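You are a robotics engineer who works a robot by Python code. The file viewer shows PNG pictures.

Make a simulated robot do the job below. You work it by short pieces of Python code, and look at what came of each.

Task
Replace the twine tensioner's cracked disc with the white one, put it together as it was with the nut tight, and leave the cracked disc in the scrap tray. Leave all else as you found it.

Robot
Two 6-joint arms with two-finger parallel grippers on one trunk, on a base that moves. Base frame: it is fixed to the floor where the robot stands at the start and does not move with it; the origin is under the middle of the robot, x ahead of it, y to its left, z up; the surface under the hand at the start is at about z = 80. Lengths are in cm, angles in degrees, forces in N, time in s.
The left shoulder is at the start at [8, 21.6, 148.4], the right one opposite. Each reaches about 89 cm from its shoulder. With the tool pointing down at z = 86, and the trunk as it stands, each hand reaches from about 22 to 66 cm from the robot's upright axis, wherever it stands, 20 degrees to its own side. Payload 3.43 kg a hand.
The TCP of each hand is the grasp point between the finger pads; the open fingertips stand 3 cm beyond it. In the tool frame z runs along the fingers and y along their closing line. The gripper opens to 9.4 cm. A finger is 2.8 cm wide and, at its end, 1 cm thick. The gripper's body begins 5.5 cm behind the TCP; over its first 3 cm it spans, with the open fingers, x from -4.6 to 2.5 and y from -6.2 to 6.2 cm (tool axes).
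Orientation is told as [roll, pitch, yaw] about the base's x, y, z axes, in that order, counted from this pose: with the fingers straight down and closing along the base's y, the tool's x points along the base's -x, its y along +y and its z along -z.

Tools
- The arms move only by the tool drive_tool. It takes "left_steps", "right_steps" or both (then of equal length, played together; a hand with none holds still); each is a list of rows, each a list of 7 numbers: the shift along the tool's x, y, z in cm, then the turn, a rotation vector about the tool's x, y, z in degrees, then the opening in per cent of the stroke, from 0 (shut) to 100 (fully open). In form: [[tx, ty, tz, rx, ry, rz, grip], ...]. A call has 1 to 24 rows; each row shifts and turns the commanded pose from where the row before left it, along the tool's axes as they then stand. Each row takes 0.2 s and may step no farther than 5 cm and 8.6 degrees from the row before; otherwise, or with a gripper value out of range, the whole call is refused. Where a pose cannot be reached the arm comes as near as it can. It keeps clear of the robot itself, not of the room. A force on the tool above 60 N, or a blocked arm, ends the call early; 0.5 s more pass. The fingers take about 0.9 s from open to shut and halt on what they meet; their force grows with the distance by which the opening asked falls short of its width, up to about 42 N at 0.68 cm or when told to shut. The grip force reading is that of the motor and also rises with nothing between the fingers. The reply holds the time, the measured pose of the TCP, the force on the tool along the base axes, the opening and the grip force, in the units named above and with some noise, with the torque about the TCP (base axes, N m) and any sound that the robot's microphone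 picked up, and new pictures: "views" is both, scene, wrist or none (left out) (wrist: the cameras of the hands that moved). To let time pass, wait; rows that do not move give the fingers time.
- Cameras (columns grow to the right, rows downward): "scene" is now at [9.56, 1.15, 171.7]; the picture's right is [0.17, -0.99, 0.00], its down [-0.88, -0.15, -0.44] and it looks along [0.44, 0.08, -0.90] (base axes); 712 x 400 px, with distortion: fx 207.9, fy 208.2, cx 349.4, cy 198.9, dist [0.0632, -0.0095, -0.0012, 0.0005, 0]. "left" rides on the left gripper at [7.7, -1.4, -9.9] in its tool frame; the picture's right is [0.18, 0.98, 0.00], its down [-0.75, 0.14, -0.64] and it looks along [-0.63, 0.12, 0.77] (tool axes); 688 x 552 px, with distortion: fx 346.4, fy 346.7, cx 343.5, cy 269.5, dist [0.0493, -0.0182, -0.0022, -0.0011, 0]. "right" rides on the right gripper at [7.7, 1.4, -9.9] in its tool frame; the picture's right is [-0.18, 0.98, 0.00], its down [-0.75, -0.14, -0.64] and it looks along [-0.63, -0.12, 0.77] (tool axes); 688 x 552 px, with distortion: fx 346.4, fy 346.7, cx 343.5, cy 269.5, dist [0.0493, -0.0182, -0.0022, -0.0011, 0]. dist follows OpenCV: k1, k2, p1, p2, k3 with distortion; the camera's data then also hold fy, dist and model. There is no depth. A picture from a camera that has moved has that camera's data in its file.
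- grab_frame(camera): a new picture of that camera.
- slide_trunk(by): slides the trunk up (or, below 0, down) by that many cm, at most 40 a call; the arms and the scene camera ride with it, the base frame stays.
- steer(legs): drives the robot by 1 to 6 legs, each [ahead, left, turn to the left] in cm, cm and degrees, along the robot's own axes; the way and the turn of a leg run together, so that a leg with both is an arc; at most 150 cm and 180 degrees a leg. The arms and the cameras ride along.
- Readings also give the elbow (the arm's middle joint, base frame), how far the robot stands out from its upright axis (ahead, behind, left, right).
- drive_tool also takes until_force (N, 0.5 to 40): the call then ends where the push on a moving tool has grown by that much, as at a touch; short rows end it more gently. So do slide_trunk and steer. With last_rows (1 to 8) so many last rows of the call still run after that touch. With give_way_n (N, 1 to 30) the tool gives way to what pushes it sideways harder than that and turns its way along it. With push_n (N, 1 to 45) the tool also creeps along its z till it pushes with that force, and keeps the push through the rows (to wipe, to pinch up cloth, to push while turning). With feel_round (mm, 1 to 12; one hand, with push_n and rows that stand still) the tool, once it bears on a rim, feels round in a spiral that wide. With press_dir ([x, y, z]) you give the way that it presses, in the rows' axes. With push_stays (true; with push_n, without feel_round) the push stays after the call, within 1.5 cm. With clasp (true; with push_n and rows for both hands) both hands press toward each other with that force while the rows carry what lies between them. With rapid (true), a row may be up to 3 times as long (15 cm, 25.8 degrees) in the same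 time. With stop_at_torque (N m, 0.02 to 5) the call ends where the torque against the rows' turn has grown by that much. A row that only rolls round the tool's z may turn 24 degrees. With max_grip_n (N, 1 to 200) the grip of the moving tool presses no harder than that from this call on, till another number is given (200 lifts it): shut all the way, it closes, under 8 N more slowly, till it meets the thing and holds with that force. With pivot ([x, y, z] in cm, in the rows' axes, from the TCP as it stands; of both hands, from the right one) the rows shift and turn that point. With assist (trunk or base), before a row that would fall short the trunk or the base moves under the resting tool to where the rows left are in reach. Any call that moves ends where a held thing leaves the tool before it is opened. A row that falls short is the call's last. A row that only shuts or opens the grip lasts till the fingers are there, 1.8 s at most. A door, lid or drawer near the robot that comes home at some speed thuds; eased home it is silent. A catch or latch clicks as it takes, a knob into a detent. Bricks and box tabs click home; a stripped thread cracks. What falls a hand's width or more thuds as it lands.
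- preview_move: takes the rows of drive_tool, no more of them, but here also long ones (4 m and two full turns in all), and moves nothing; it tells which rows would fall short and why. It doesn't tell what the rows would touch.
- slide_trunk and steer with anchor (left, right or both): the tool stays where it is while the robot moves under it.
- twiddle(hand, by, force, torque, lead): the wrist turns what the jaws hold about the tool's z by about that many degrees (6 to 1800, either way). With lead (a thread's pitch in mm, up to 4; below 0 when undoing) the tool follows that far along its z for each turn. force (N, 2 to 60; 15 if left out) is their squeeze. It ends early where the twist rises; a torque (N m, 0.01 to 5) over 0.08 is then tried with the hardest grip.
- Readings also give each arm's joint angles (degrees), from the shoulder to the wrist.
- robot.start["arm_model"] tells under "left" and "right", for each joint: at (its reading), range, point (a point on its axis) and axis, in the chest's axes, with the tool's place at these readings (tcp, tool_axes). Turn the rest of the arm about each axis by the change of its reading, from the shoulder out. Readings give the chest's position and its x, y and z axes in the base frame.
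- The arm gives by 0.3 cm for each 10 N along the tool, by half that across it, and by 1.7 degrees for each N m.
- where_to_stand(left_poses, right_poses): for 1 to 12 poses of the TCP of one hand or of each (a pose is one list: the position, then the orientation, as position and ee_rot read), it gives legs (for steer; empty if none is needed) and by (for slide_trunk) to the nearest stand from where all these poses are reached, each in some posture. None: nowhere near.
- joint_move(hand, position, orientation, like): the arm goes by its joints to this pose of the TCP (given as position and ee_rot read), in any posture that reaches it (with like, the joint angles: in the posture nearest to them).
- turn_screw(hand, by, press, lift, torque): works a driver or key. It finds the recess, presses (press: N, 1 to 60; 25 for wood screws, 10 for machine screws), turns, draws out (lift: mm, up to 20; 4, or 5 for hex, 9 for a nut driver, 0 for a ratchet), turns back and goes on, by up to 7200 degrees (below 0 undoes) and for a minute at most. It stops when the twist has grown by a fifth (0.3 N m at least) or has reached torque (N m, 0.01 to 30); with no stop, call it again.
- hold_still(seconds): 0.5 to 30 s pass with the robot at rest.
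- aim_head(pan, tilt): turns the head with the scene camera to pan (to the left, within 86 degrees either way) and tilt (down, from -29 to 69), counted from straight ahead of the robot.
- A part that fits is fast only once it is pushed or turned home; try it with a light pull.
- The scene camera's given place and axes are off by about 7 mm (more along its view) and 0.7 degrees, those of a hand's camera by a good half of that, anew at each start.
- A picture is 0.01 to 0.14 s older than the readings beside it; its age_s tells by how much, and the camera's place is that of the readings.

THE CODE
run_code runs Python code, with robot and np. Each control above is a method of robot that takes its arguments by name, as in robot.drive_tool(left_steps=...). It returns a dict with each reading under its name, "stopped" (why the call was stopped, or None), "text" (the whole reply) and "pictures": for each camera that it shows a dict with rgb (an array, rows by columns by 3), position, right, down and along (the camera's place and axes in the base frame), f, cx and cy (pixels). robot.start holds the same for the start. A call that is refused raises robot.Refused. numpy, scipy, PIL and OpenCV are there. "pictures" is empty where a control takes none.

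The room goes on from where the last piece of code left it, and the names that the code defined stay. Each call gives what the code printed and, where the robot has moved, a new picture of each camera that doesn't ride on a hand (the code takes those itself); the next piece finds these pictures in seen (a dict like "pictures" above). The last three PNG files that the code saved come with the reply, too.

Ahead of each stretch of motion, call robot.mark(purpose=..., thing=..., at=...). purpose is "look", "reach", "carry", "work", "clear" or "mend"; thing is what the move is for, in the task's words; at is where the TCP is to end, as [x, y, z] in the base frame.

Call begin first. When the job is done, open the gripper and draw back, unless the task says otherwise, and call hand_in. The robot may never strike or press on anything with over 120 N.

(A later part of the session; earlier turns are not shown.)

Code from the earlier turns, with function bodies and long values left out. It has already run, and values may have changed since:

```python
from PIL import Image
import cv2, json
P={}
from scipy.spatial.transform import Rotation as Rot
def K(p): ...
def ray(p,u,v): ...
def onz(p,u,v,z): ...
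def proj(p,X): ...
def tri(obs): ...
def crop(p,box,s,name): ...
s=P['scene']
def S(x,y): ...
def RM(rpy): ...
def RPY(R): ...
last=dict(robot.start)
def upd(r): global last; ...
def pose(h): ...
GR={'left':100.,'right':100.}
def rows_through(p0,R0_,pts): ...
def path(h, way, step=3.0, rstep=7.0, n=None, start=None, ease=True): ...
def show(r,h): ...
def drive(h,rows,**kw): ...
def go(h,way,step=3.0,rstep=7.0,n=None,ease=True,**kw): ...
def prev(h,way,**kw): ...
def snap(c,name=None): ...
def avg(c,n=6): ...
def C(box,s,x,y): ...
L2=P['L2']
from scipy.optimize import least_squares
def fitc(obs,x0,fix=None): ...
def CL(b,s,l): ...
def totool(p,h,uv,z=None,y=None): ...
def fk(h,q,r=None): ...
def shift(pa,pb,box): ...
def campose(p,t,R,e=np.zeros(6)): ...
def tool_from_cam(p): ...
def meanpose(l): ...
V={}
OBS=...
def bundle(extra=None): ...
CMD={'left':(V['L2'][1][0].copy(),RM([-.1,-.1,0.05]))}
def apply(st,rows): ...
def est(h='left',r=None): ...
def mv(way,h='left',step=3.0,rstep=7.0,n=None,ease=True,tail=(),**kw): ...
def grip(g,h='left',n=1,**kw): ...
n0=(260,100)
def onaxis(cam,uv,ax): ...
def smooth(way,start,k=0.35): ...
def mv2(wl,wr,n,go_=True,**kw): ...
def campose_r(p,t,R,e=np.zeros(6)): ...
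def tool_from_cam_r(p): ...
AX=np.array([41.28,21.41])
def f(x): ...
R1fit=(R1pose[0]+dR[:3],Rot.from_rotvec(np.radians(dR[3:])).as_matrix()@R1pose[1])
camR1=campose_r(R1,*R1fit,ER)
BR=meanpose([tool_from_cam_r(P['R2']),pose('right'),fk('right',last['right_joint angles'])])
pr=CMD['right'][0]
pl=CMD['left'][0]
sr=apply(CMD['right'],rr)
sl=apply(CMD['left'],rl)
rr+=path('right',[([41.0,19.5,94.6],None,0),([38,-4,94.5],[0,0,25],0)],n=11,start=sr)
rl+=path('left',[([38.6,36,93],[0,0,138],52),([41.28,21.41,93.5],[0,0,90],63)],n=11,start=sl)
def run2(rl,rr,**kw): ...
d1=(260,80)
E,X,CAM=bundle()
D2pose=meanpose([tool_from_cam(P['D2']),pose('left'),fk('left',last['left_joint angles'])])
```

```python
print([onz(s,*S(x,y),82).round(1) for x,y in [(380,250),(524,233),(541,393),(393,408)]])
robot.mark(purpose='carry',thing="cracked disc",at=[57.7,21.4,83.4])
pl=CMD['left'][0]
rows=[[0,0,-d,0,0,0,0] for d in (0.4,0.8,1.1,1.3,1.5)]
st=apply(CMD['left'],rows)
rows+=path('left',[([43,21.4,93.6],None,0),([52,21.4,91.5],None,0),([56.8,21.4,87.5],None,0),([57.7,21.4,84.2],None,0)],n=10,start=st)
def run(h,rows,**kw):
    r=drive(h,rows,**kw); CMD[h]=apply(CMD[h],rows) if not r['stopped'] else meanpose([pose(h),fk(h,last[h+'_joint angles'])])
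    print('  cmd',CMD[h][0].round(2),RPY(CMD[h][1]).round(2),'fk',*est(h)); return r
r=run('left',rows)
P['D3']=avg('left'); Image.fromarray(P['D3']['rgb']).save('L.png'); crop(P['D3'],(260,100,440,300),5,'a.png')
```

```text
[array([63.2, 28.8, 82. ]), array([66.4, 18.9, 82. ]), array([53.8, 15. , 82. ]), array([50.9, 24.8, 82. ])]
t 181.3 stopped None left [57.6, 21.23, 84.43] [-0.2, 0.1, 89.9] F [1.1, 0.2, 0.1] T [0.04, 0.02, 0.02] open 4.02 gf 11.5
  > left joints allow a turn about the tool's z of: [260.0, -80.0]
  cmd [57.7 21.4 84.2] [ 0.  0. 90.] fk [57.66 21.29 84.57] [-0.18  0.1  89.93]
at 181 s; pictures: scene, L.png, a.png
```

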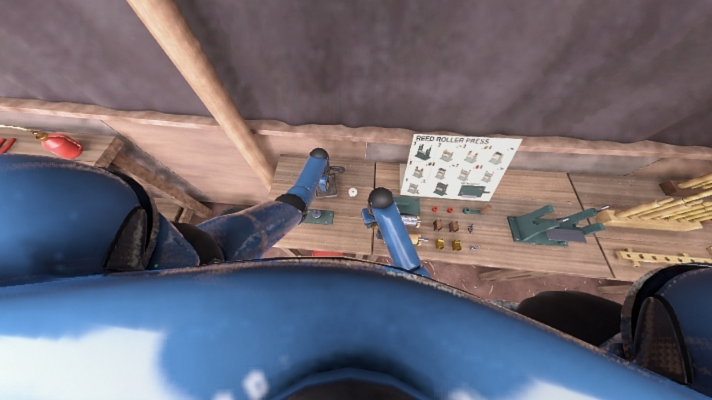

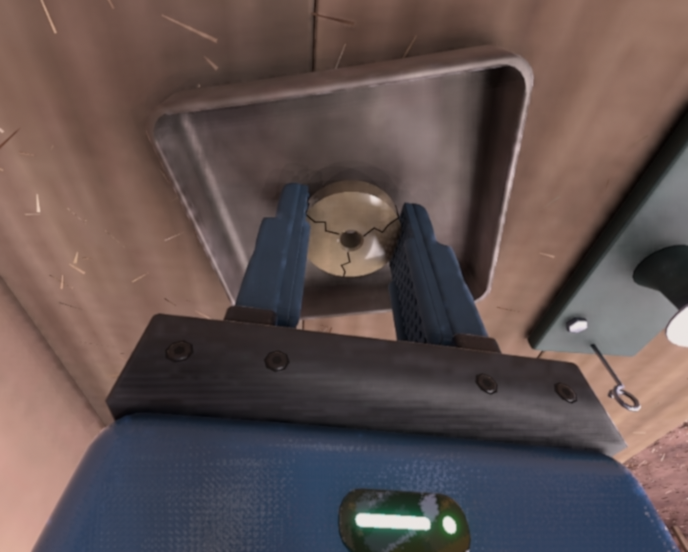

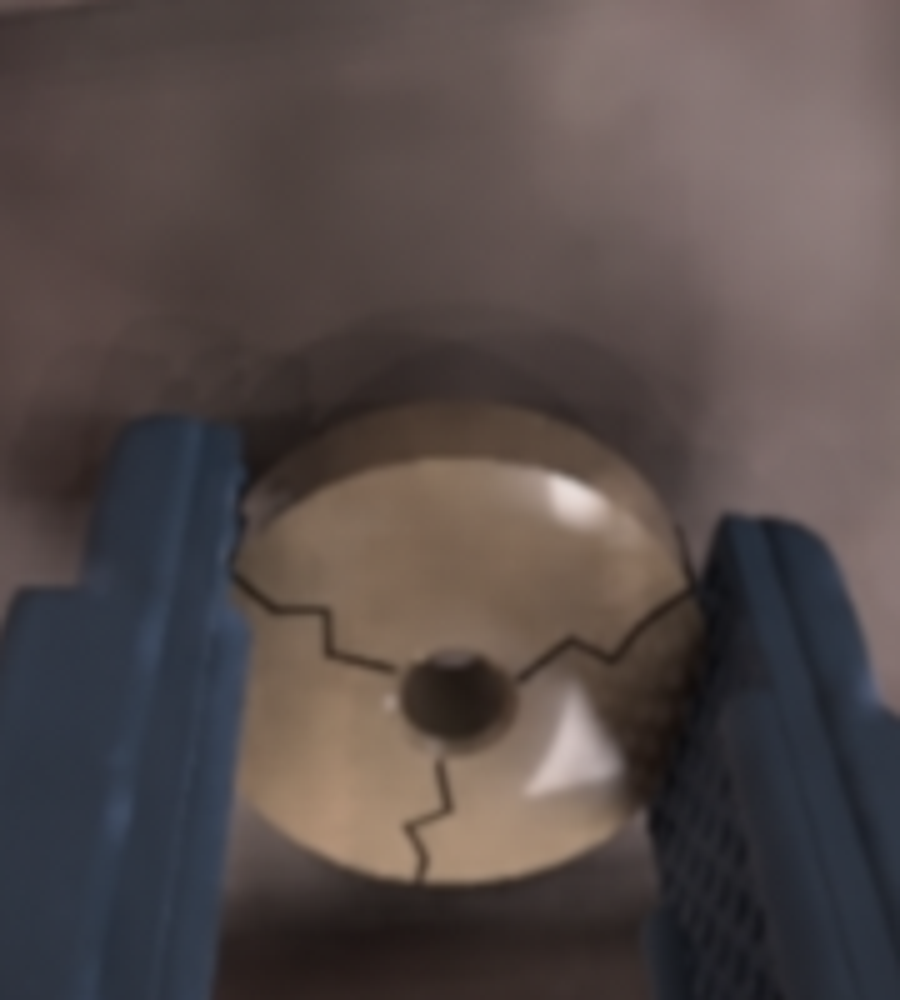

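```python
r=run('left',[[0,0,0.25,0,0,0,0]]*2+[[0,0,0.12,0,0,0,0]]*8,until_force=3)
```

```text
t 183.0 stopped stopped in row 6 (left hand): the force on the tool changed by as much as was asked; the commanded pose now lies on the row's line, as far along as the tool got left [57.53, 21.31, 83.47] [-0.2, 0.1, 89.9] F [0.2, 0.2, 1.2] T [0.01, 0.04, 0.0] open 4.02 gf 11.6
  > left joints allow a turn about the tool's z of: [260.0, -80.0]
  > stopped in row 6 (left hand): the force on the tool changed by as much as was asked; the commanded pose now lies on the row's line, as far along as the tool got
  cmd [57.54 21.26 83.51] [-0.15  0.1  89.87] fk [57.56 21.21 83.55] [-0.1   0.1  89.83]
at 183 s; pictures: scene
```

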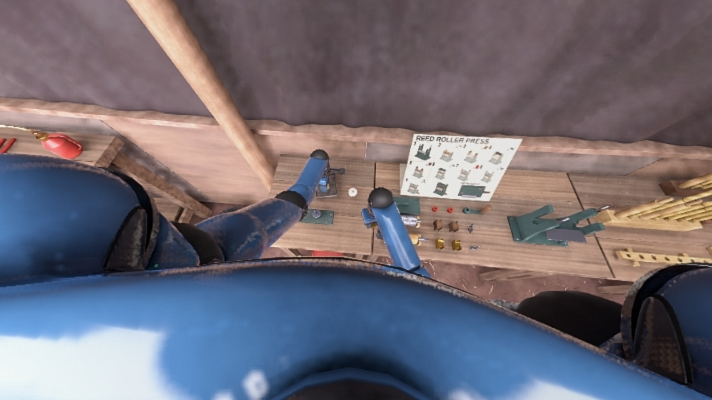

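```python
robot.mark(purpose='clear',thing="cracked disc",at=[57.5,21.2,87])
r=run('left',[[0,0,0,0,0,0,48],[0,0,0,0,0,0,62]])
robot.mark(purpose='reach',thing="white disc",at=[56.77,7.04,83.15])
pl=CMD['left'][0]
r=mv([(pl+[0,0,3.0],None,62),([57.4,18.5,88],None,62),([56.85,9,87.5],[0,0,90],62),([56.77,7.04,85.8],[0,0,90],62)],n=10)
P['W1']=avg('left'); Image.fromarray(P['W1']['rgb']).save('L.png'); crop(P['W1'],(260,100,440,300),5,'a.png')
W1pose=meanpose([tool_from_cam(P['W1']),pose('left'),fk('left',last['left_joint angles'])]); print(W1pose[0],RPY(W1pose[1]))
```

```text
t 184.2 stopped None left [57.55, 21.38, 83.51] [-0.1, 0.0, 89.9] F [0.9, -0.1, -0.3] T [0.06, -0.01, 0.0] open 5.84 gf 0.1
  > left joints allow a turn about the tool's z of: [260.0, -80.0]
  cmd [57.54 21.26 83.51] [-0.15  0.1  89.87] fk [57.67 21.38 83.63] [-0.19  0.09 89.93]
t 186.7 stopped None left [56.89, 7.1, 85.89] [-0.1, 0.0, 89.9] F [0.6, 0.1, -0.5] T [-0.02, 0.02, -0.03] open 5.84 gf 0.0
  > left joints allow a turn about the tool's z of: [270.0, -60.0]
  cmd [56.77  7.04 85.8 ] [ 0.  0. 90.] fk [56.84  7.12 85.91] [-8.00e-02  1.00e-02  8.99e+01]
[56.90088425  7.09737065 85.85562705] [-1.26227228e-01 -2.48297957e-02  8.98465090e+01]
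at 187 s; pictures: scene, L.png, a.png
```

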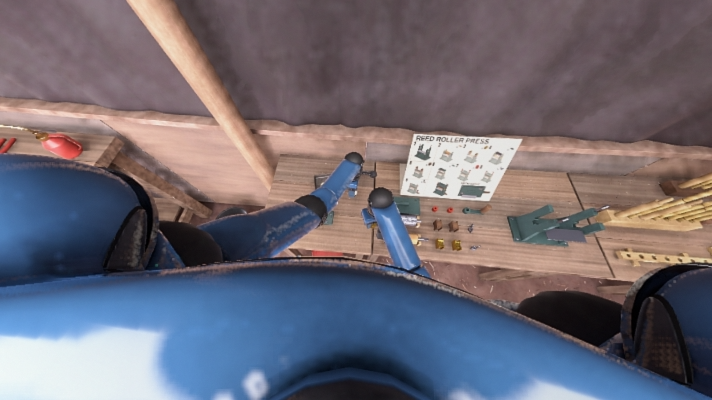

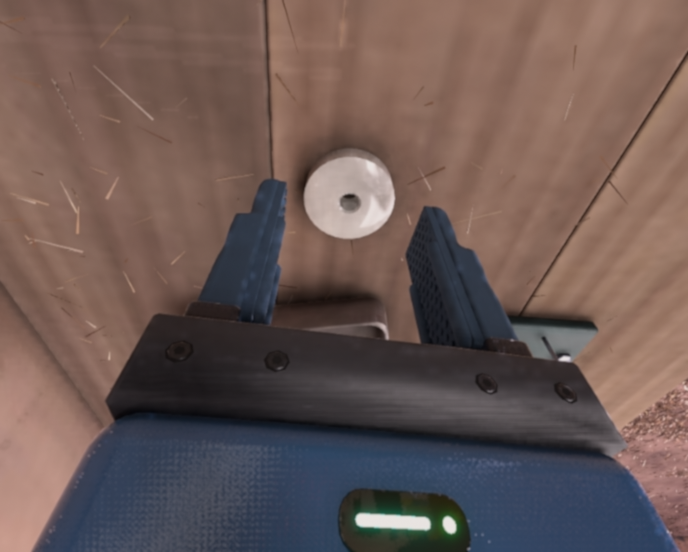

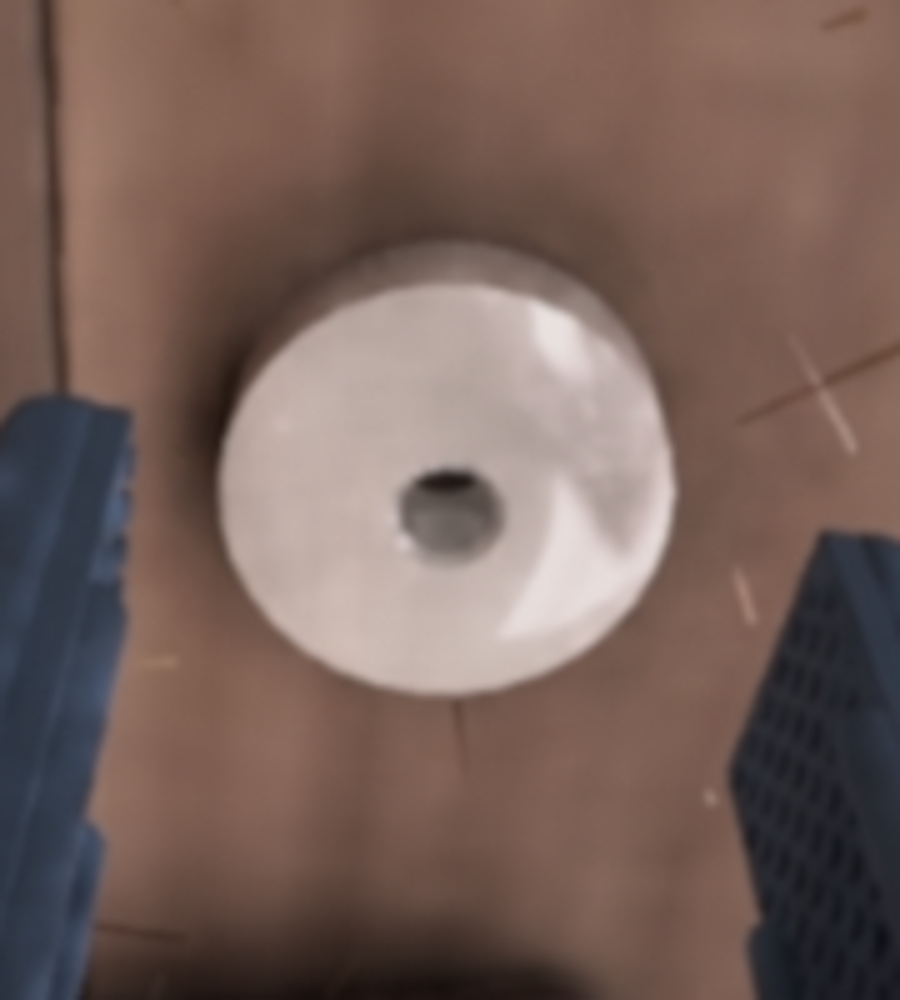

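```python
V['W1']=(P['W1'],W1pose); OBS['white']['W1']=C(n0,5,452,517)
E,X,CAM=bundle(); TC=campose(L2,np.zeros(3),np.eye(3),E)
def fitR(cam,pts,Rr,z0):
    def f(x): return [np.hypot(*(onz(cam,*uv,x[2])[:2]-x[:2]))-Rr for uv in pts]
    s_=least_squares(f,[*onz(cam,*np.mean(pts,0),z0)[:2],z0]); return s_.x.round(2),np.abs(s_.fun).max().round(2)
wt=CL(n0,5,[(218,490),(245,395),(330,315),(450,284),(560,305),(645,380),(674,490),(640,595),(550,670),(440,696),(330,668),(250,595)])
ct=CL(n0,5,[(250,545),(330,485),(450,458),(560,478),(640,525),(692,592),(640,815),(550,868),(430,886),(330,862),(250,805)])
for Rr in (2.1,2.15,2.2): print(Rr,fitR(TC,wt,Rr,4.7),fitR(CAM['W1'],wt,Rr,81),'old',fitR(TC,ct,Rr,1.9))
print(onz(TC,*C(n0,5,458,700),1.8),onz(TC,*C(n0,5,452,517),4.7))
```

```text
e [ 0.31 -0.44 -0.29 -0.12  0.1  -0.18] [1.34 0.03 0.01] cost 19.4
nut [41.29 21.44 89.58]
bolt1 [43.07 26.04 81.13]
bolt2 [39.47 16.78 81.21]
cr [41.14 23.1  85.93]
cl [40.02 20.55 85.72]
white [56.85  7.08 81.16]
{'L0': [-0.02, -0.04, 0.02, -0.04, 0.01, -0.01], 'L1': [0.04, 0.02, 0.0, -0.01, -0.06, 0.07], 'L2': [0.03, 0.02, -0.0, 0.03, 0.02, 0.02], 'N0': [-0.09, 0.09, 0.03, 0.02, 0.03, -0.04], 'N1': [0.04, -0.02, -0.0, -0.01, -0.01, -0.0], 'N2': [0.03, -0.06, -0.01, -0.03, -0.0, -0.03], 'D1': [0.01, 0.04, -0.01, 0.02, -0.0, 0.04], 'W1': [-0.05, -0.04, -0.02, -0.01, 0.01, 0.0]}
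2.1 (array([ 0.35, -0.13,  4.15]), np.float64(0.03)) (array([56.99,  6.7 , 81.69]), np.float64(0.03)) old (array([ 0.06, -0.06,  1.58]), np.float64(0.01))
2.15 (array([ 0.17, -0.08,  4.49]), np.float64(0.03)) (array([56.95,  6.89, 81.35]), np.float64(0.03)) old (array([-0.13, -0.02,  1.86]), np.float64(0.01))
2.2 (array([-0.01, -0.04,  4.83]), np.float64(0.03)) (array([56.91,  7.07, 81.01]), np.float64(0.03)) old (array([-0.32,  0.03,  2.14]), np.float64(0.01))
[-0.14813567  0.0366962   1.8       ] [-0.03951381  0.01225434  4.7       ]
at 187 s; pictures: none, as the robot has not moved
```

```python
CMD['left']=(np.array([56.86,7.07,85.85]),RM([-.1,0,89.88]))
r=mv([([56.87,7.07,83.2],[0,0,90],58)],n=4,tail=(0,0),max_grip_n=20)
P['W2']=avg('left'); crop(P['W2'],(260,100,440,300),5,'a.png')
W2pose=meanpose([tool_from_cam(P['W2']),pose('left'),fk('left',last['left_joint angles'])]); print(W2pose[0],RPY(W2pose[1]))
```

```text
t 189.3 stopped None left [56.93, 7.19, 83.19] [-0.2, 0.0, 90.3] F [0.2, 0.0, -0.6] T [0.03, 0.01, 0.0] open 4.0 gf 20.5
  > left joints allow a turn about the tool's z of: [280.0, -60.0]
  cmd [56.87  7.07 83.2 ] [ 0.  0. 90.] fk [56.91  7.21 83.19] [ 1.00e-02 -0.00e+00  9.03e+01]
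[56.97759442  7.14924413 83.18727768] [-6.42711201e-02  6.18441854e-03  9.02619157e+01]
at 189 s; pictures: scene, a.png
```

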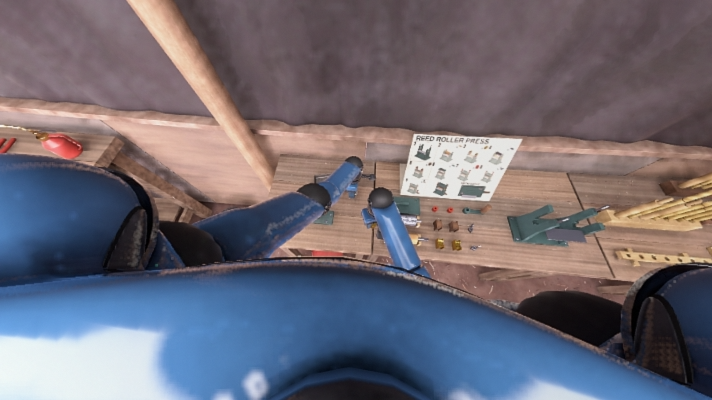

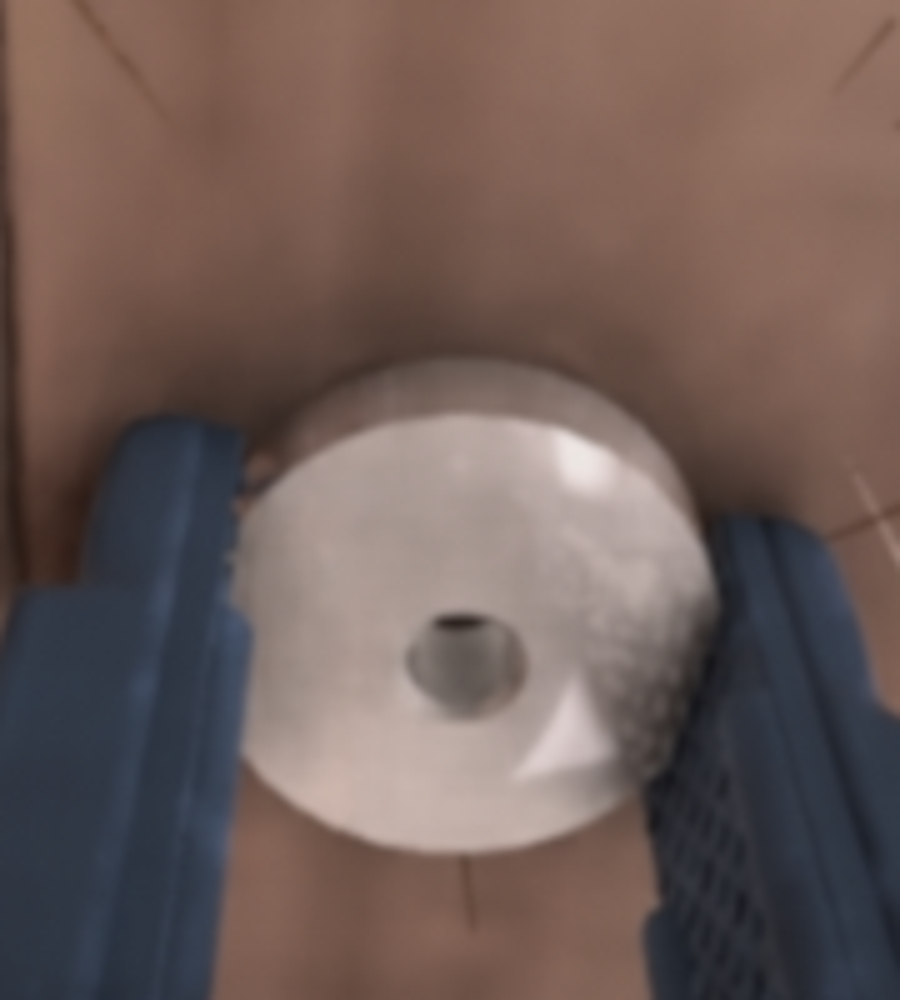

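```python
TC=campose(L2,np.zeros(3),np.eye(3),E)
wt2=CL(n0,5,[(255,505),(340,445),(470,413),(590,437),(680,510),(718,600),(650,778),(560,835),(450,855),(340,830),(245,760)])
for Rr in (2.15,2.17,2.2): print(fitR(TC,wt2,Rr,2))
WH=onz(TC,*C(n0,5,467,665),2.0); print(WH)
AX=np.array([41.29,21.42])
robot.mark(purpose='carry',thing="white disc",at=[41.3,21.4,87.7])
Rt=RM([0,0,90]); tgt=np.r_[AX,92.7]-Rt@np.r_[WH[:2],0]; print(tgt)
pl=CMD['left'][0]
r=mv([(pl+[-0.3,0.3,3.0],None,0),([52,11.5,91.5],None,0),([43.5,19.4,93.6],None,0),(tgt,[0,0,90],0)],n=13)
P['W3']=avg('left'); Image.fromarray(P['W3']['rgb']).save('L.png'); crop(P['W3'],(280,50,430,290),5,'a.png')
W3pose=meanpose([tool_from_cam(P['W3']),pose('left'),fk('left',last['left_joint angles'])]); print(W3pose[0],RPY(W3pose[1]))
P['R4']=avg('right'); Image.fromarray(P['R4']['rgb']).save('R.png')
```

```text
(array([ 0.22, -0.01,  1.92]), np.float64(0.03))
(array([0.14, 0.01, 2.04]), np.float64(0.03))
(array([0.03, 0.03, 2.2 ]), np.float64(0.03))
[0.07958614 0.07103721 2.        ]
[41.36103721 21.49958614 92.7       ]
t 192.3 stopped None left [41.17, 21.53, 92.72] [-0.2, 0.1, 90.3] F [0.0, 0.4, 0.0] T [0.04, 0.0, 0.01] open 4.0 gf 20.6
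  > left joints allow a turn about the tool's z of: [260.0, -80.0]
  cmd [41.36 21.5  92.7 ] [ 0.  0. 90.] fk [41.21 21.62 92.92] [-1.000e-02  1.000e-01  9.028e+01]
[41.19790852 21.56252243 92.8280317 ] [-5.97108522e-02  9.04999215e-02  9.02908552e+01]
at 192 s; pictures: scene, L.png, a.png, R.png
```

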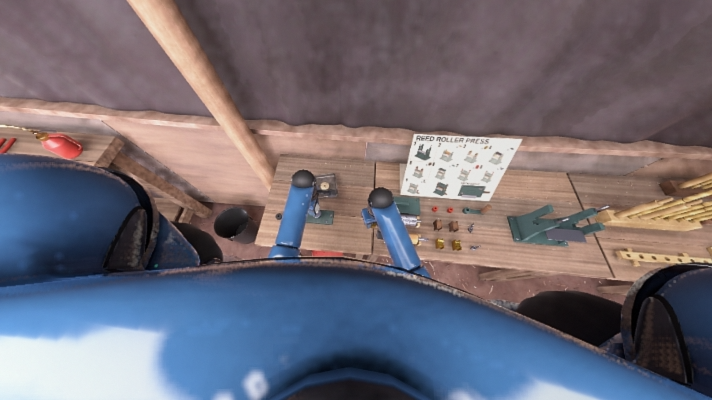

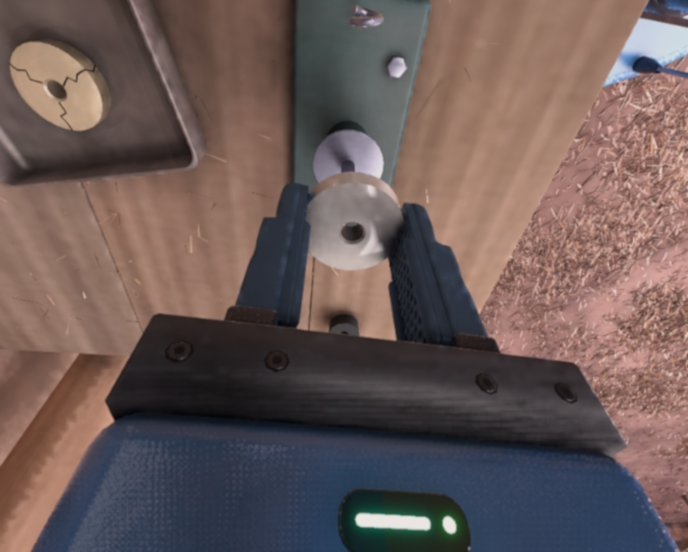

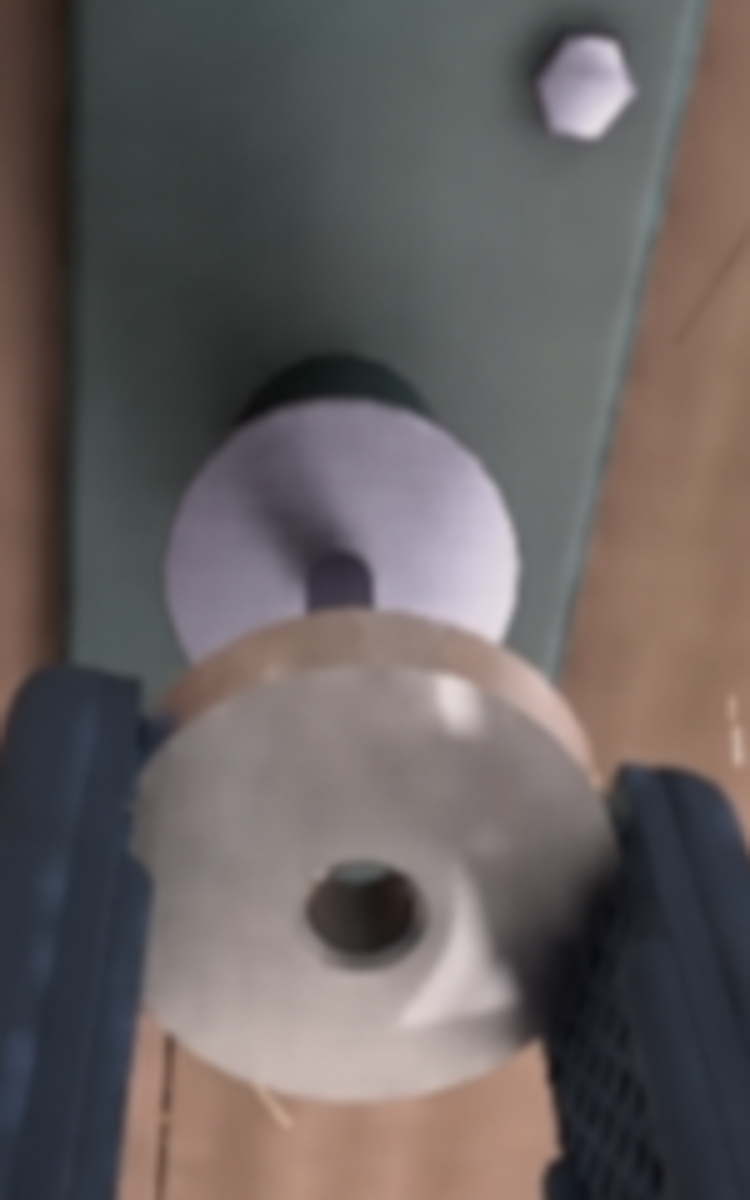

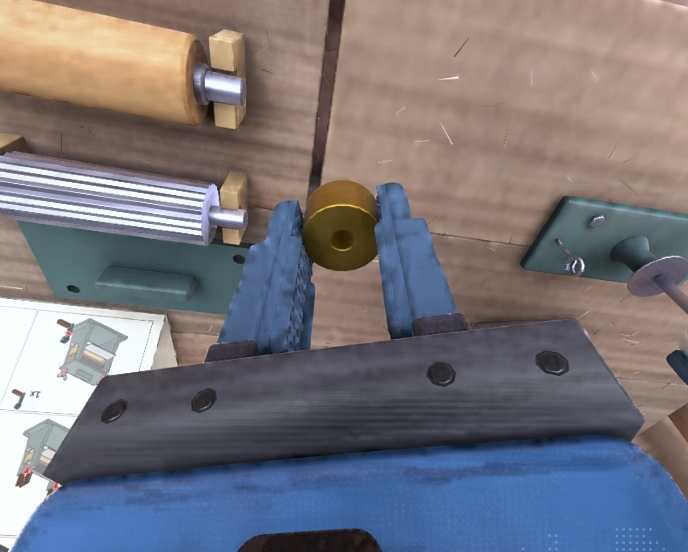

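```python
def relpose(camA,pB,poseB,mask,zfun,e,cp=campose):
    A=cv2.cvtColor(camA['rgb'],cv2.COLOR_RGB2GRAY);B=cv2.cvtColor(pB['rgb'],cv2.COLOR_RGB2GRAY)
    pts=cv2.goodFeaturesToTrack(A,150,0.02,6,mask=mask)[:,0]
    Xw=np.array([zfun(camA,*q) for q in pts])
    g=proj(cp(pB,*poseB,e),Xw).astype(np.float32)
    hp=lambda I:np.clip(128+3*(I.astype(np.float32)-cv2.GaussianBlur(I.astype(np.float32),(0,0),6)),0,255).astype(np.uint8)
    q,st,_=cv2.calcOpticalFlowPyrLK(hp(A),hp(B),pts.reshape(-1,1,2),g.reshape(-1,1,2).copy(),winSize=(15,15),maxLevel=1,flags=cv2.OPTFLOW_USE_INITIAL_FLOW)
    ok=st[:,0]==1; q=q[:,0][ok]; Xw=Xw[ok]
    def f(d):
        c=cp(pB,poseB[0]+d[:3],Rot.from_rotvec(np.radians(d[3:])).as_matrix()@poseB[1],e)
        return np.r_[(proj(c,Xw)-q).ravel()/0.4,d/[.15,.15,.15,.15,.15,.15]]
    s_=least_squares(f,np.zeros(6),loss='cauchy'); d=s_.x
    print('n',len(q),'med res px',np.median(np.abs(s_.fun[:-6]))*0.4,'d',d.round(2))
    return poseB[0]+d[:3],Rot.from_rotvec(np.radians(d[3:])).as_matrix()@poseB[1]
m=np.zeros((552,688),np.uint8)
cv2.fillPoly(m,[np.array([(5,200),(195,185),(225,150),(180,5),(285,5),(285,165),(240,190),(170,300),(130,340),(5,340)])],255)
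cv2.fillPoly(m,[np.array([(440,5),(620,5),(500,240),(450,195),(410,190)])],255)
W3fit=relpose(CAM['D1'],P['W3'],W3pose,m,lambda c,u,v:onz(c,u,v,80.0),E)
print(W3fit[0],RPY(W3fit[1]))
cW3=campose(P['W3'],*W3fit,E); w3=(280,50)
print(proj(cW3,X['bolt2']),C(w3,5,585,88))
fl=CL(w3,5,[(185,655),(165,570),(190,485),(250,422),(340,396),(430,418),(495,480),(520,560),(505,635)])
for z in (84.3,84.5,84.7):
    def f(x): return [np.hypot(*(onz(cW3,*uv,z)[:2]-x[:2]))-x[2] for uv in fl]
    print(z,least_squares(f,[41.3,21.4,2]).x.round(2))
hole=onz(TC,*C(w3,5,363,915),2.0); print(hole, 'disc bottom centre',W3fit[0]+W3fit[1]@np.r_[0.11,0.04,3.2])
```

```text
n 46 med res px 0.25522501561474087 d [-0.03  0.02  0.   -0.05  0.02  0.02]
[41.16785726 21.58298183 92.82908064] [-3.81577674e-02  1.36913143e-01  9.03076036e+01]
[[396.22268383  67.04049812]] (396.5, 67.1)
84.3 [41.25 21.42  1.99]
84.5 [41.27 21.34  1.97]
84.7 [41.29 21.25  1.95]
[0.0733204  0.03796075 2.        ] disc bottom centre [41.13062055 21.46513381 89.6293267 ]
at 192 s; pictures: none, as the robot has not moved
```

```python
CMD['left']=W3fit
p1=W3fit[0]+[0.14,-0.06,-0.5]
rows=path('left',[(p1,[0,0,90.3],0)],n=2,start=CMD['left'])
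rows+=[[0,0,0.25,0,0,0,0]]*4+[[0,0,0.45,0,0,0,0]]*7+[[0,0,0.15,0,0,0,0]]*7
r=run('left',rows,until_force=4)
P['W4']=avg('left'); crop(P['W4'],(260,100,440,300),5,'a.png')
```

```text
t 193.7 stopped stopped in row 5 (left hand): the force on the tool changed by as much as was asked; the commanded pose now lies on the row's line, as far along as the tool got left [41.43, 21.37, 92.07] [-0.2, 0.0, 90.3] F [0.4, 0.3, -0.7] T [0.0, 0.03, 0.01] open 4.0 gf 20.3
  > left joints allow a turn about the tool's z of: [260.0, -80.0]
  > stopped in row 5 (left hand): the force on the tool changed by as much as was asked; the commanded pose now lies on the row's line, as far along as the tool got
  cmd [41.42 21.42 92.11] [-5.00e-02 -0.00e+00  9.03e+01] fk [41.42 21.47 92.14] [ 1.10e-01 -1.00e-02  9.03e+01]
at 194 s; pictures: scene, a.png
```

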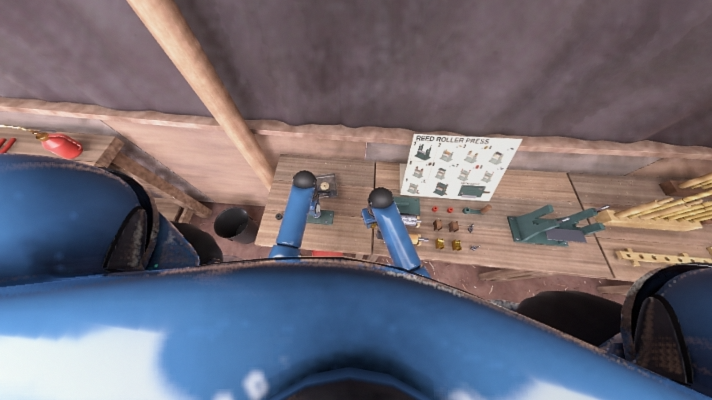

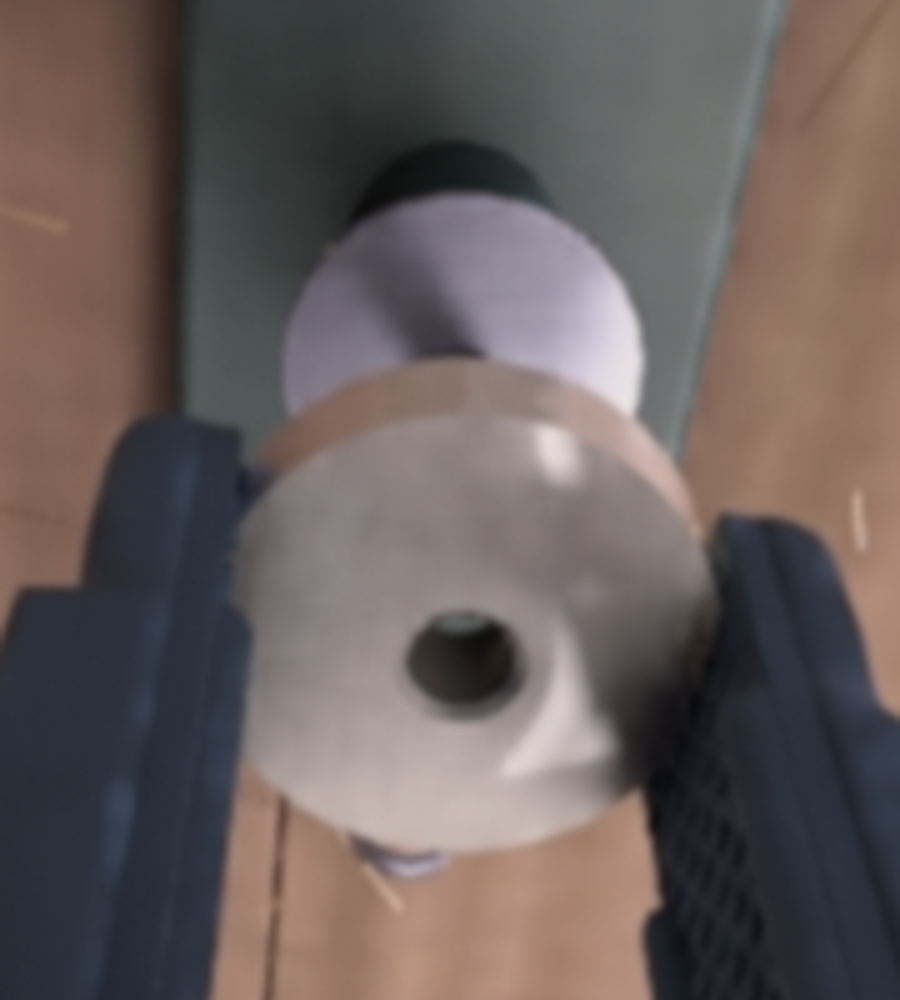

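```python
W4pose=meanpose([tool_from_cam(P['W4']),pose('left'),fk('left',last['left_joint angles'])])
W4fit=relpose(CAM['D1'],P['W4'],W4pose,m,lambda c,u,v:onz(c,u,v,80.0),E)
print(W4fit[0],RPY(W4fit[1]),'disc bottom centre',W4fit[0]+W4fit[1]@np.r_[0.11,0.04,3.2])
D2fit=relpose(CAM['D1'],P['D2'],D2pose,m,lambda c,u,v:onz(c,u,v,80.0),E)
print(D2fit[0],RPY(D2fit[1]))
cD2=campose(P['D2'],*D2fit,E)
print('tip',tri([(CAM['D1'],*C(d1,5,455,612)),(camR1,*C((335,175),22,465,620)),(cD2,*C(n0,5,467,952))]))
print('tip',tri([(CAM['D1'],*C(d1,5,455,612)),(cD2,*C(n0,5,467,952))]))
print('old hole',onz(cD2,*C(n0,5,458,700),85.72),onz(CAM['D1'],*C(d1,5,452,470),85.72))
cW4=campose(P['W4'],*W4fit,E); cW2=campose(P['W2'],*W2pose,E)
print('white hole tri',tri([(CAM['W1'],*C(n0,5,452,517)),(cW2,*C(n0,5,467,665)),(camR1,91,228),(CAM['L2'],*OBS['white']['L2'])]))
wb=CL(n0,5,[(265,455),(330,395),(400,365),(470,356),(560,373),(640,425),(690,500)])
for Rr in (2.15,2.17,2.2): print(fitR(TC,wb,Rr,3.2),fitR(TC,wt2,Rr,2))
for z in (3.15,3.2,3.25,3.3):
    def f(x): return [np.hypot(*(onz(TC,*uv,z)[:2]-x[:2]))-2.17 for uv in wb]
    print(z,least_squares(f,[0,0]).x.round(2))
```

```text
n 46 med res px 0.2532257700833611 d [-0.01  0.    0.01  0.04  0.07  0.02]
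[41.42821453 21.41575002 92.08928935] [ 2.05932215e-02 -8.37315930e-03  9.02746124e+01] disc bottom centre [41.38758984 21.3060217  88.88928789]
n 42 med res px 0.4965685598374705 d [ 0.04 -0.04  0.11 -0.02  0.15  0.09]
[41.35878626 21.1511304  87.72369951] [-5.54509409e-02  2.84607353e-02  8.99222397e+01]
tip (array([41.28007896, 21.39661097, 88.87016665]), [array([0.1, 0.2]), array([0. , 0.4]), array([ 0.4, -0.6])])
tip (array([41.30296701, 21.33407525, 88.97092018]), [array([-0.1,  0. ]), array([ 0.2, -0. ])])
old hole [41.29190549 21.43678308 85.72      ] [41.26618274 21.3790822  85.72      ]
white hole tri (array([56.8645211 ,  7.08204596, 81.14046076]), [array([-0.2, -0.3]), array([ 0.9, -0.2]), array([-0.1,  0.4]), array([ 0.3, -0. ])])
(array([-0.07,  0.1 ,  3.6 ]), np.float64(0.01)) (array([ 0.22, -0.01,  1.92]), np.float64(0.03))
(array([-0.14,  0.12,  3.73]), np.float64(0.01)) (array([0.14, 0.01, 2.04]), np.float64(0.03))
(array([-0.26,  0.15,  3.92]), np.float64(0.01)) (array([0.03, 0.03, 2.2 ]), np.float64(0.03))
3.15 [0.09 0.05]
3.2 [0.07 0.05]
3.25 [0.05 0.06]
3.3 [0.03 0.07]
at 194 s; pictures: none, as the robot has not moved
```

```python
robot.mark(purpose='carry',thing="white disc",at=[41.33,21.48,87.7])
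CMD['left']=W4fit
rows=path('left',[(W4fit[0]+[-0.11,0.07,0.03],None,0)],n=1,start=CMD['left'])
rows+=[[0,0,0.12,0,0,0,0]]*3+[[0,0,0.25,0,0,0,0]]*5+[[0,0,0.45,0,0,0,0]]*5+[[0,0,0.15,0,0,0,0]]*7
r=run('left',rows,until_force=4)
P['W5']=avg('left'); crop(P['W5'],(260,100,440,300),5,'a.png')
def fitnow(p,ref='D1',mask=None):
    ps=meanpose([tool_from_cam(p),pose('left'),fk('left',last['left_joint angles'])])
    return relpose(CAM[ref],p,ps,m if mask is None else mask,lambda c,u,v:onz(c,u,v,80.0),E)
W5fit=fitnow(P['W5']); print(W5fit[0],RPY(W5fit[1]),'disc bottom centre',W5fit[0]+W5fit[1]@np.r_[0.08,0.05,3.2])
```

```text
t 195.8 stopped stopped in row 8 (left hand): the force on the tool changed by as much as was asked; the commanded pose now lies on the row's line, as far along as the tool got left [41.41, 21.37, 91.11] [-0.2, 0.0, 90.3] F [-0.8, -0.2, 0.3] T [0.01, 0.01, 0.0] open 4.0 gf 20.2
  > left joints allow a turn about the tool's z of: [260.0, -80.0]
  > stopped in row 8 (left hand): the force on the tool changed by as much as was asked; the commanded pose now lies on the row's line, as far along as the tool got
  cmd [41.4  21.42 91.21] [-5.00e-02 -0.00e+00  9.03e+01] fk [41.4  21.47 91.31] [ 1.00e-01 -1.00e-02  9.03e+01]
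n 46 med res px 0.32635099884744534 d [ 0.05 -0.04  0.16  0.    0.23  0.05]
[41.44418412 21.37302663 91.32985182] [ 2.27035029e-01 -9.45138489e-03  9.03522488e+01] disc bottom centre [41.38199429 21.29317062 88.13006191]
at 196 s; pictures: scene, a.png
```

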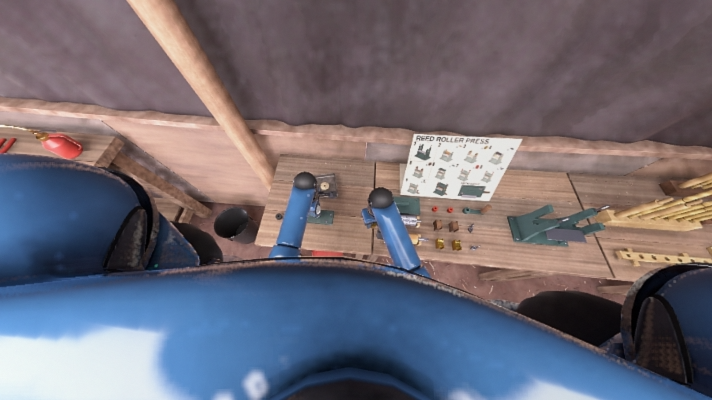

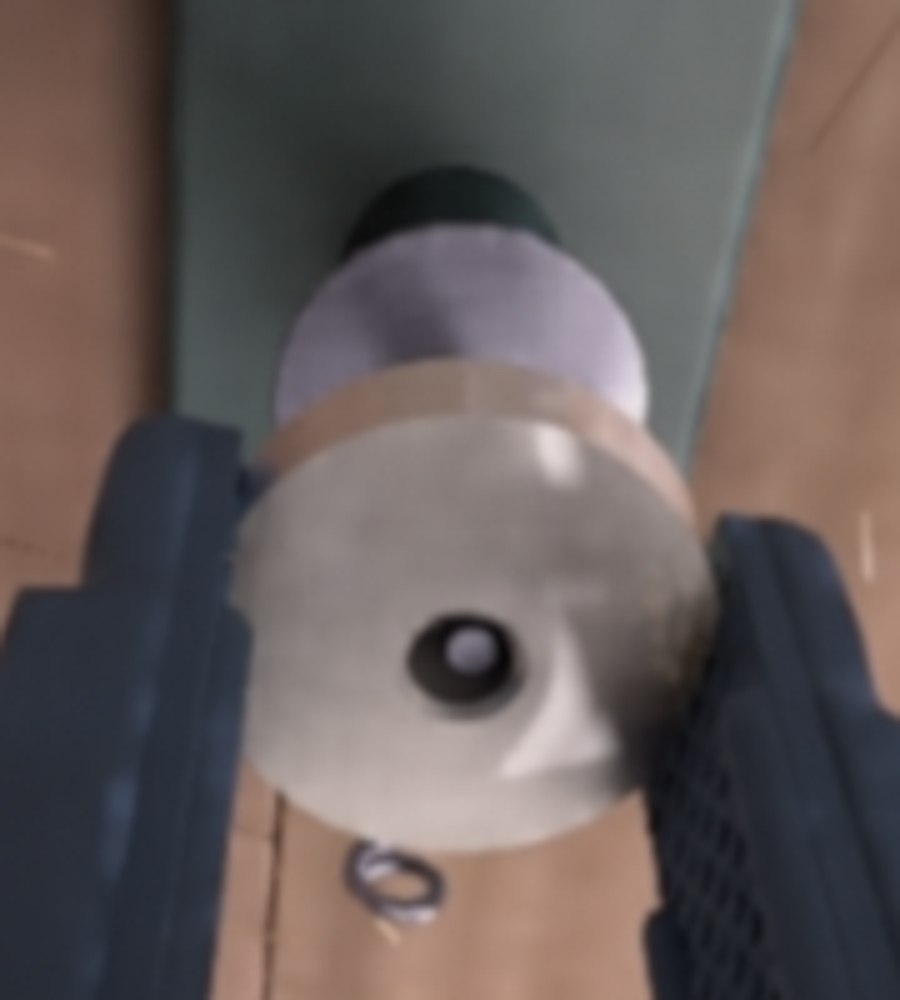

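```python
crop(P['W5'],(335,215,371,251),25,'a.png')
for z in (2.25,2.35,2.45): print(onz(TC,*C(n0,5,470,650),z).round(2))
```

```text
[0.07 0.1  2.25]
[0.01 0.12 2.35]
[-0.06  0.14  2.45]
at 196 s; pictures: a.png
```

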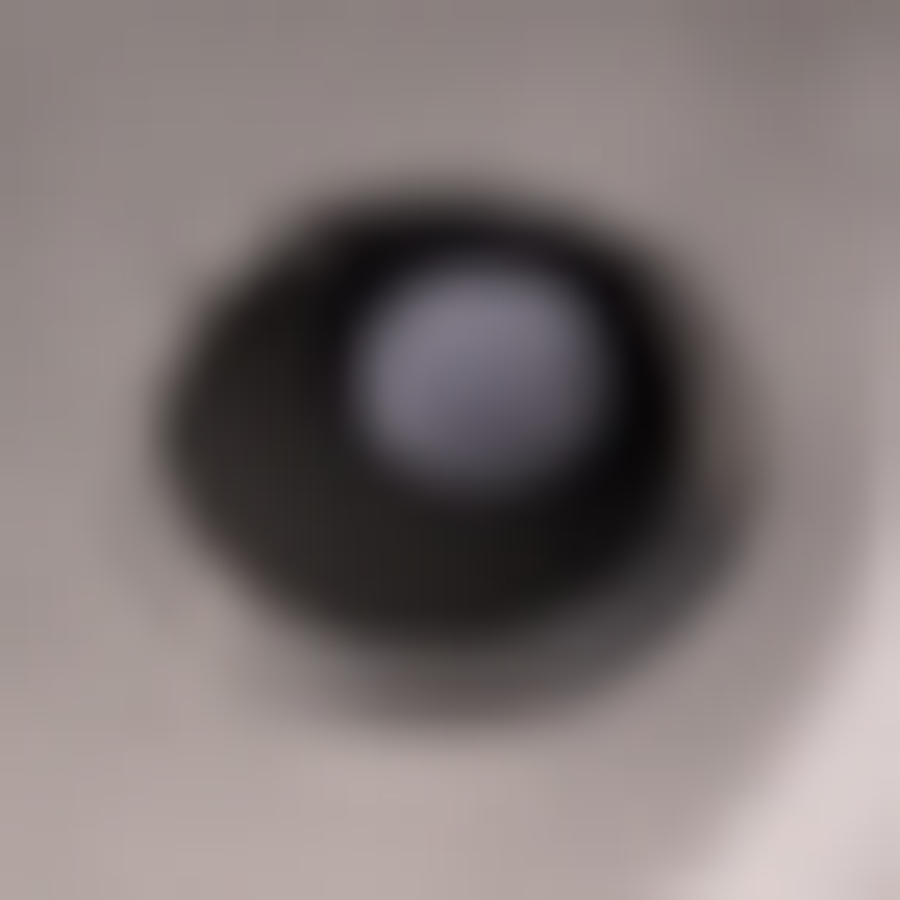

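```python
rows=[[-0.08,0.09,-0.05,0,0,0,0]]
rows+=[[0,0,0.12,0,0,0,0]]*3+[[0,0,0.25,0,0,0,0]]*2+[[0,0,0.45,0,0,0,0]]*5+[[0,0,0.15,0,0,0,0]]*7
r=run('left',rows,until_force=5)
P['W6']=avg('left'); crop(P['W6'],(260,100,440,300),5,'a.png')
```

```text
t 199.8 stopped stopped in row 17 (left hand): the force on the tool changed by as much as was asked; the commanded pose now lies on the row's line, as far along as the tool got left [41.16, 21.57, 87.58] [-0.2, 0.0, 90.3] F [0.7, 0.7, 0.5] T [-0.02, -0.01, 0.02] open 4.0 gf 19.8
  > left joints allow a turn about the tool's z of: [260.0, -80.0]
  > stopped in row 17 (left hand): the force on the tool changed by as much as was asked; the commanded pose now lies on the row's line, as far along as the tool got
  cmd [41.23 21.61 87.66] [-0.15 -0.   90.3 ] fk [41.31 21.64 87.75] [-0.1 -0.  90.3]
at 200 s; pictures: scene, a.png
```

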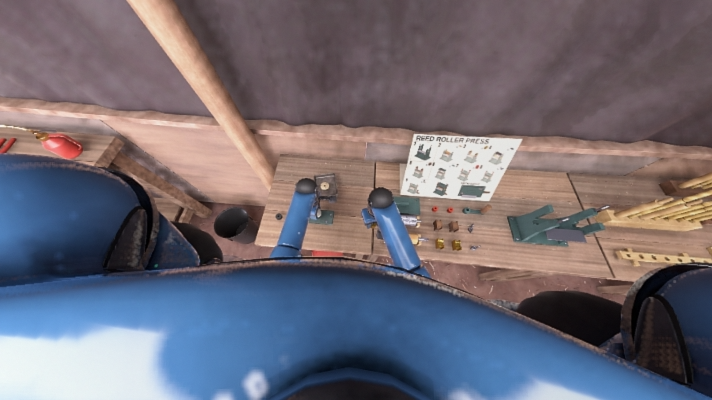

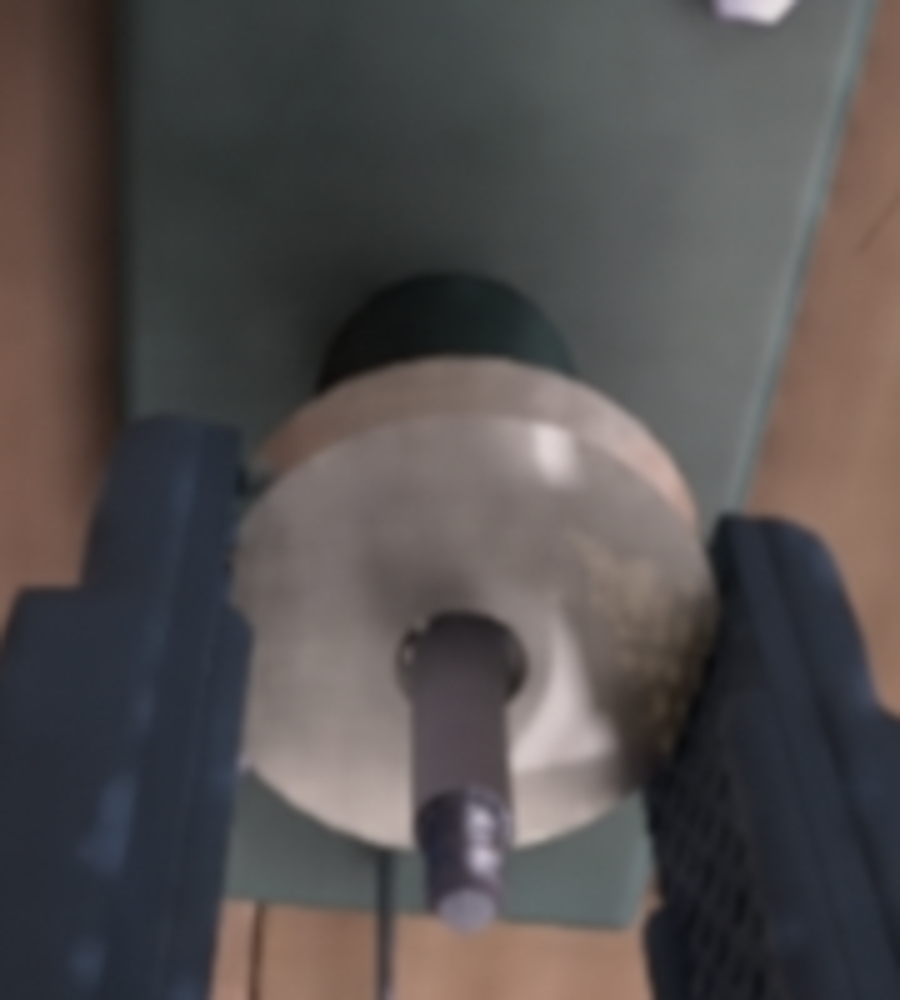

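```python
robot.mark(purpose='clear',thing="white disc",at=[41.25,21.6,93])
r=run('left',[[0,0,0,0,0,0,48],[0,0,0,0,0,0,60]])
robot.mark(purpose='carry',thing="tensioner's brass weight",at=[41.35,21.47,89.25])
pl=CMD['left'][0]
rl=path('left',[(pl+[0,0,5.0],None,60)],n=3,start=CMD['left'],ease=False); rl[0][2]*=0.7; rl[2][2]*=1.3
rr=[[0,0,0,0,0,0,0]]*3
sl=apply(CMD['left'],rl)
rl+=path('left',[([40.9,24,93.5],[0,0,100],58),([38.4,37,91.5],[0,0,145],52),([38.0,39.1,86],[0,0,150],50)],n=13,start=sl)
rr+=path('right',[([41.1,19.5,94.2],[0,0,39],0),([41.35,21.47,92.9],[0,0,40.1],0)],n=13,start=CMD['right'])
print(robot.preview_move(left_steps=rl,right_steps=rr)['text']); print(np.abs(np.array(rl)[:,:6]).max(0).round(1),np.abs(np.array(rr)[:,:6]).max(0).round(1))
print([round(apply(CMD['left'],rl[:i])[0][1]-apply(CMD['right'],rr[:i])[0][1],1) for i in range(1,17)])
r=run2(rl,rr)
P['R5']=avg('right'); Image.fromarray(P['R5']['rgb']).save('R.png'); crop(P['R5'],(260,80,440,280),5,'a.png')
P['L7']=avg('left'); crop(P['L7'],(260,100,440,300),5,'b.png')
```

```text
t 201.1 stopped None left [41.11, 21.55, 87.58] [-0.2, 0.0, 90.3] F [0.5, 0.1, -0.1] T [-0.01, 0.0, 0.0] open 5.6 gf 0.1
  > left joints allow a turn about the tool's z of: [260.0, -80.0]
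  cmd [41.23 21.61 87.66] [-0.15 -0.   90.3 ] fk [41.22 21.64 87.74] [-0.00e+00 -1.00e-02  9.03e+01]
every row is in reach
[1.7 1.  2.2 0.1 0.  6.2] [1.5 1.8 0.8 0.  0.  1.4]
[np.float64(25.6), np.float64(25.6), np.float64(25.6), np.float64(25.1), np.float64(24.5), np.float64(24.0), np.float64(23.5), np.float64(23.0), np.float64(22.4), np.float64(21.9), np.float64(21.3), np.float64(20.8), np.float64(20.3), np.float64(19.1), np.float64(18.3), np.float64(17.6)]
t 205.3 stopped None left [38.07, 39.0, 85.84] [0.3, -0.5, 149.9] F [0.7, 0.0, 0.0] T [-0.01, 0.0, 0.01] open 4.7 gf 0.0
  > left joints allow a turn about the tool's z of: [290.0, -50.0]
  > right joints allow a turn about the tool's z of: [160.0, -180.0]
  cmd [38.  39.1 86. ] [  0.   0. 150.] fk [38.02 39.06 86.08] [  0.27  -0.37 149.89]
t 205.3 stopped None right [41.07, 21.25, 92.98] [0.2, -0.3, 40.6] F [0.1, -0.6, -0.8] T [0.0, -0.01, -0.02] open 3.1 gf 19.7
  > left joints allow a turn about the tool's z of: [290.0, -50.0]
  > right joints allow a turn about the tool's z of: [160.0, -180.0]
  cmd [41.35 21.47 92.9 ] [ 0.   0.  40.1] fk [41.16 21.43 93.08] [ 0.26 -0.33 40.58]
at 205 s; pictures: scene, R.png, a.png, b.png
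```

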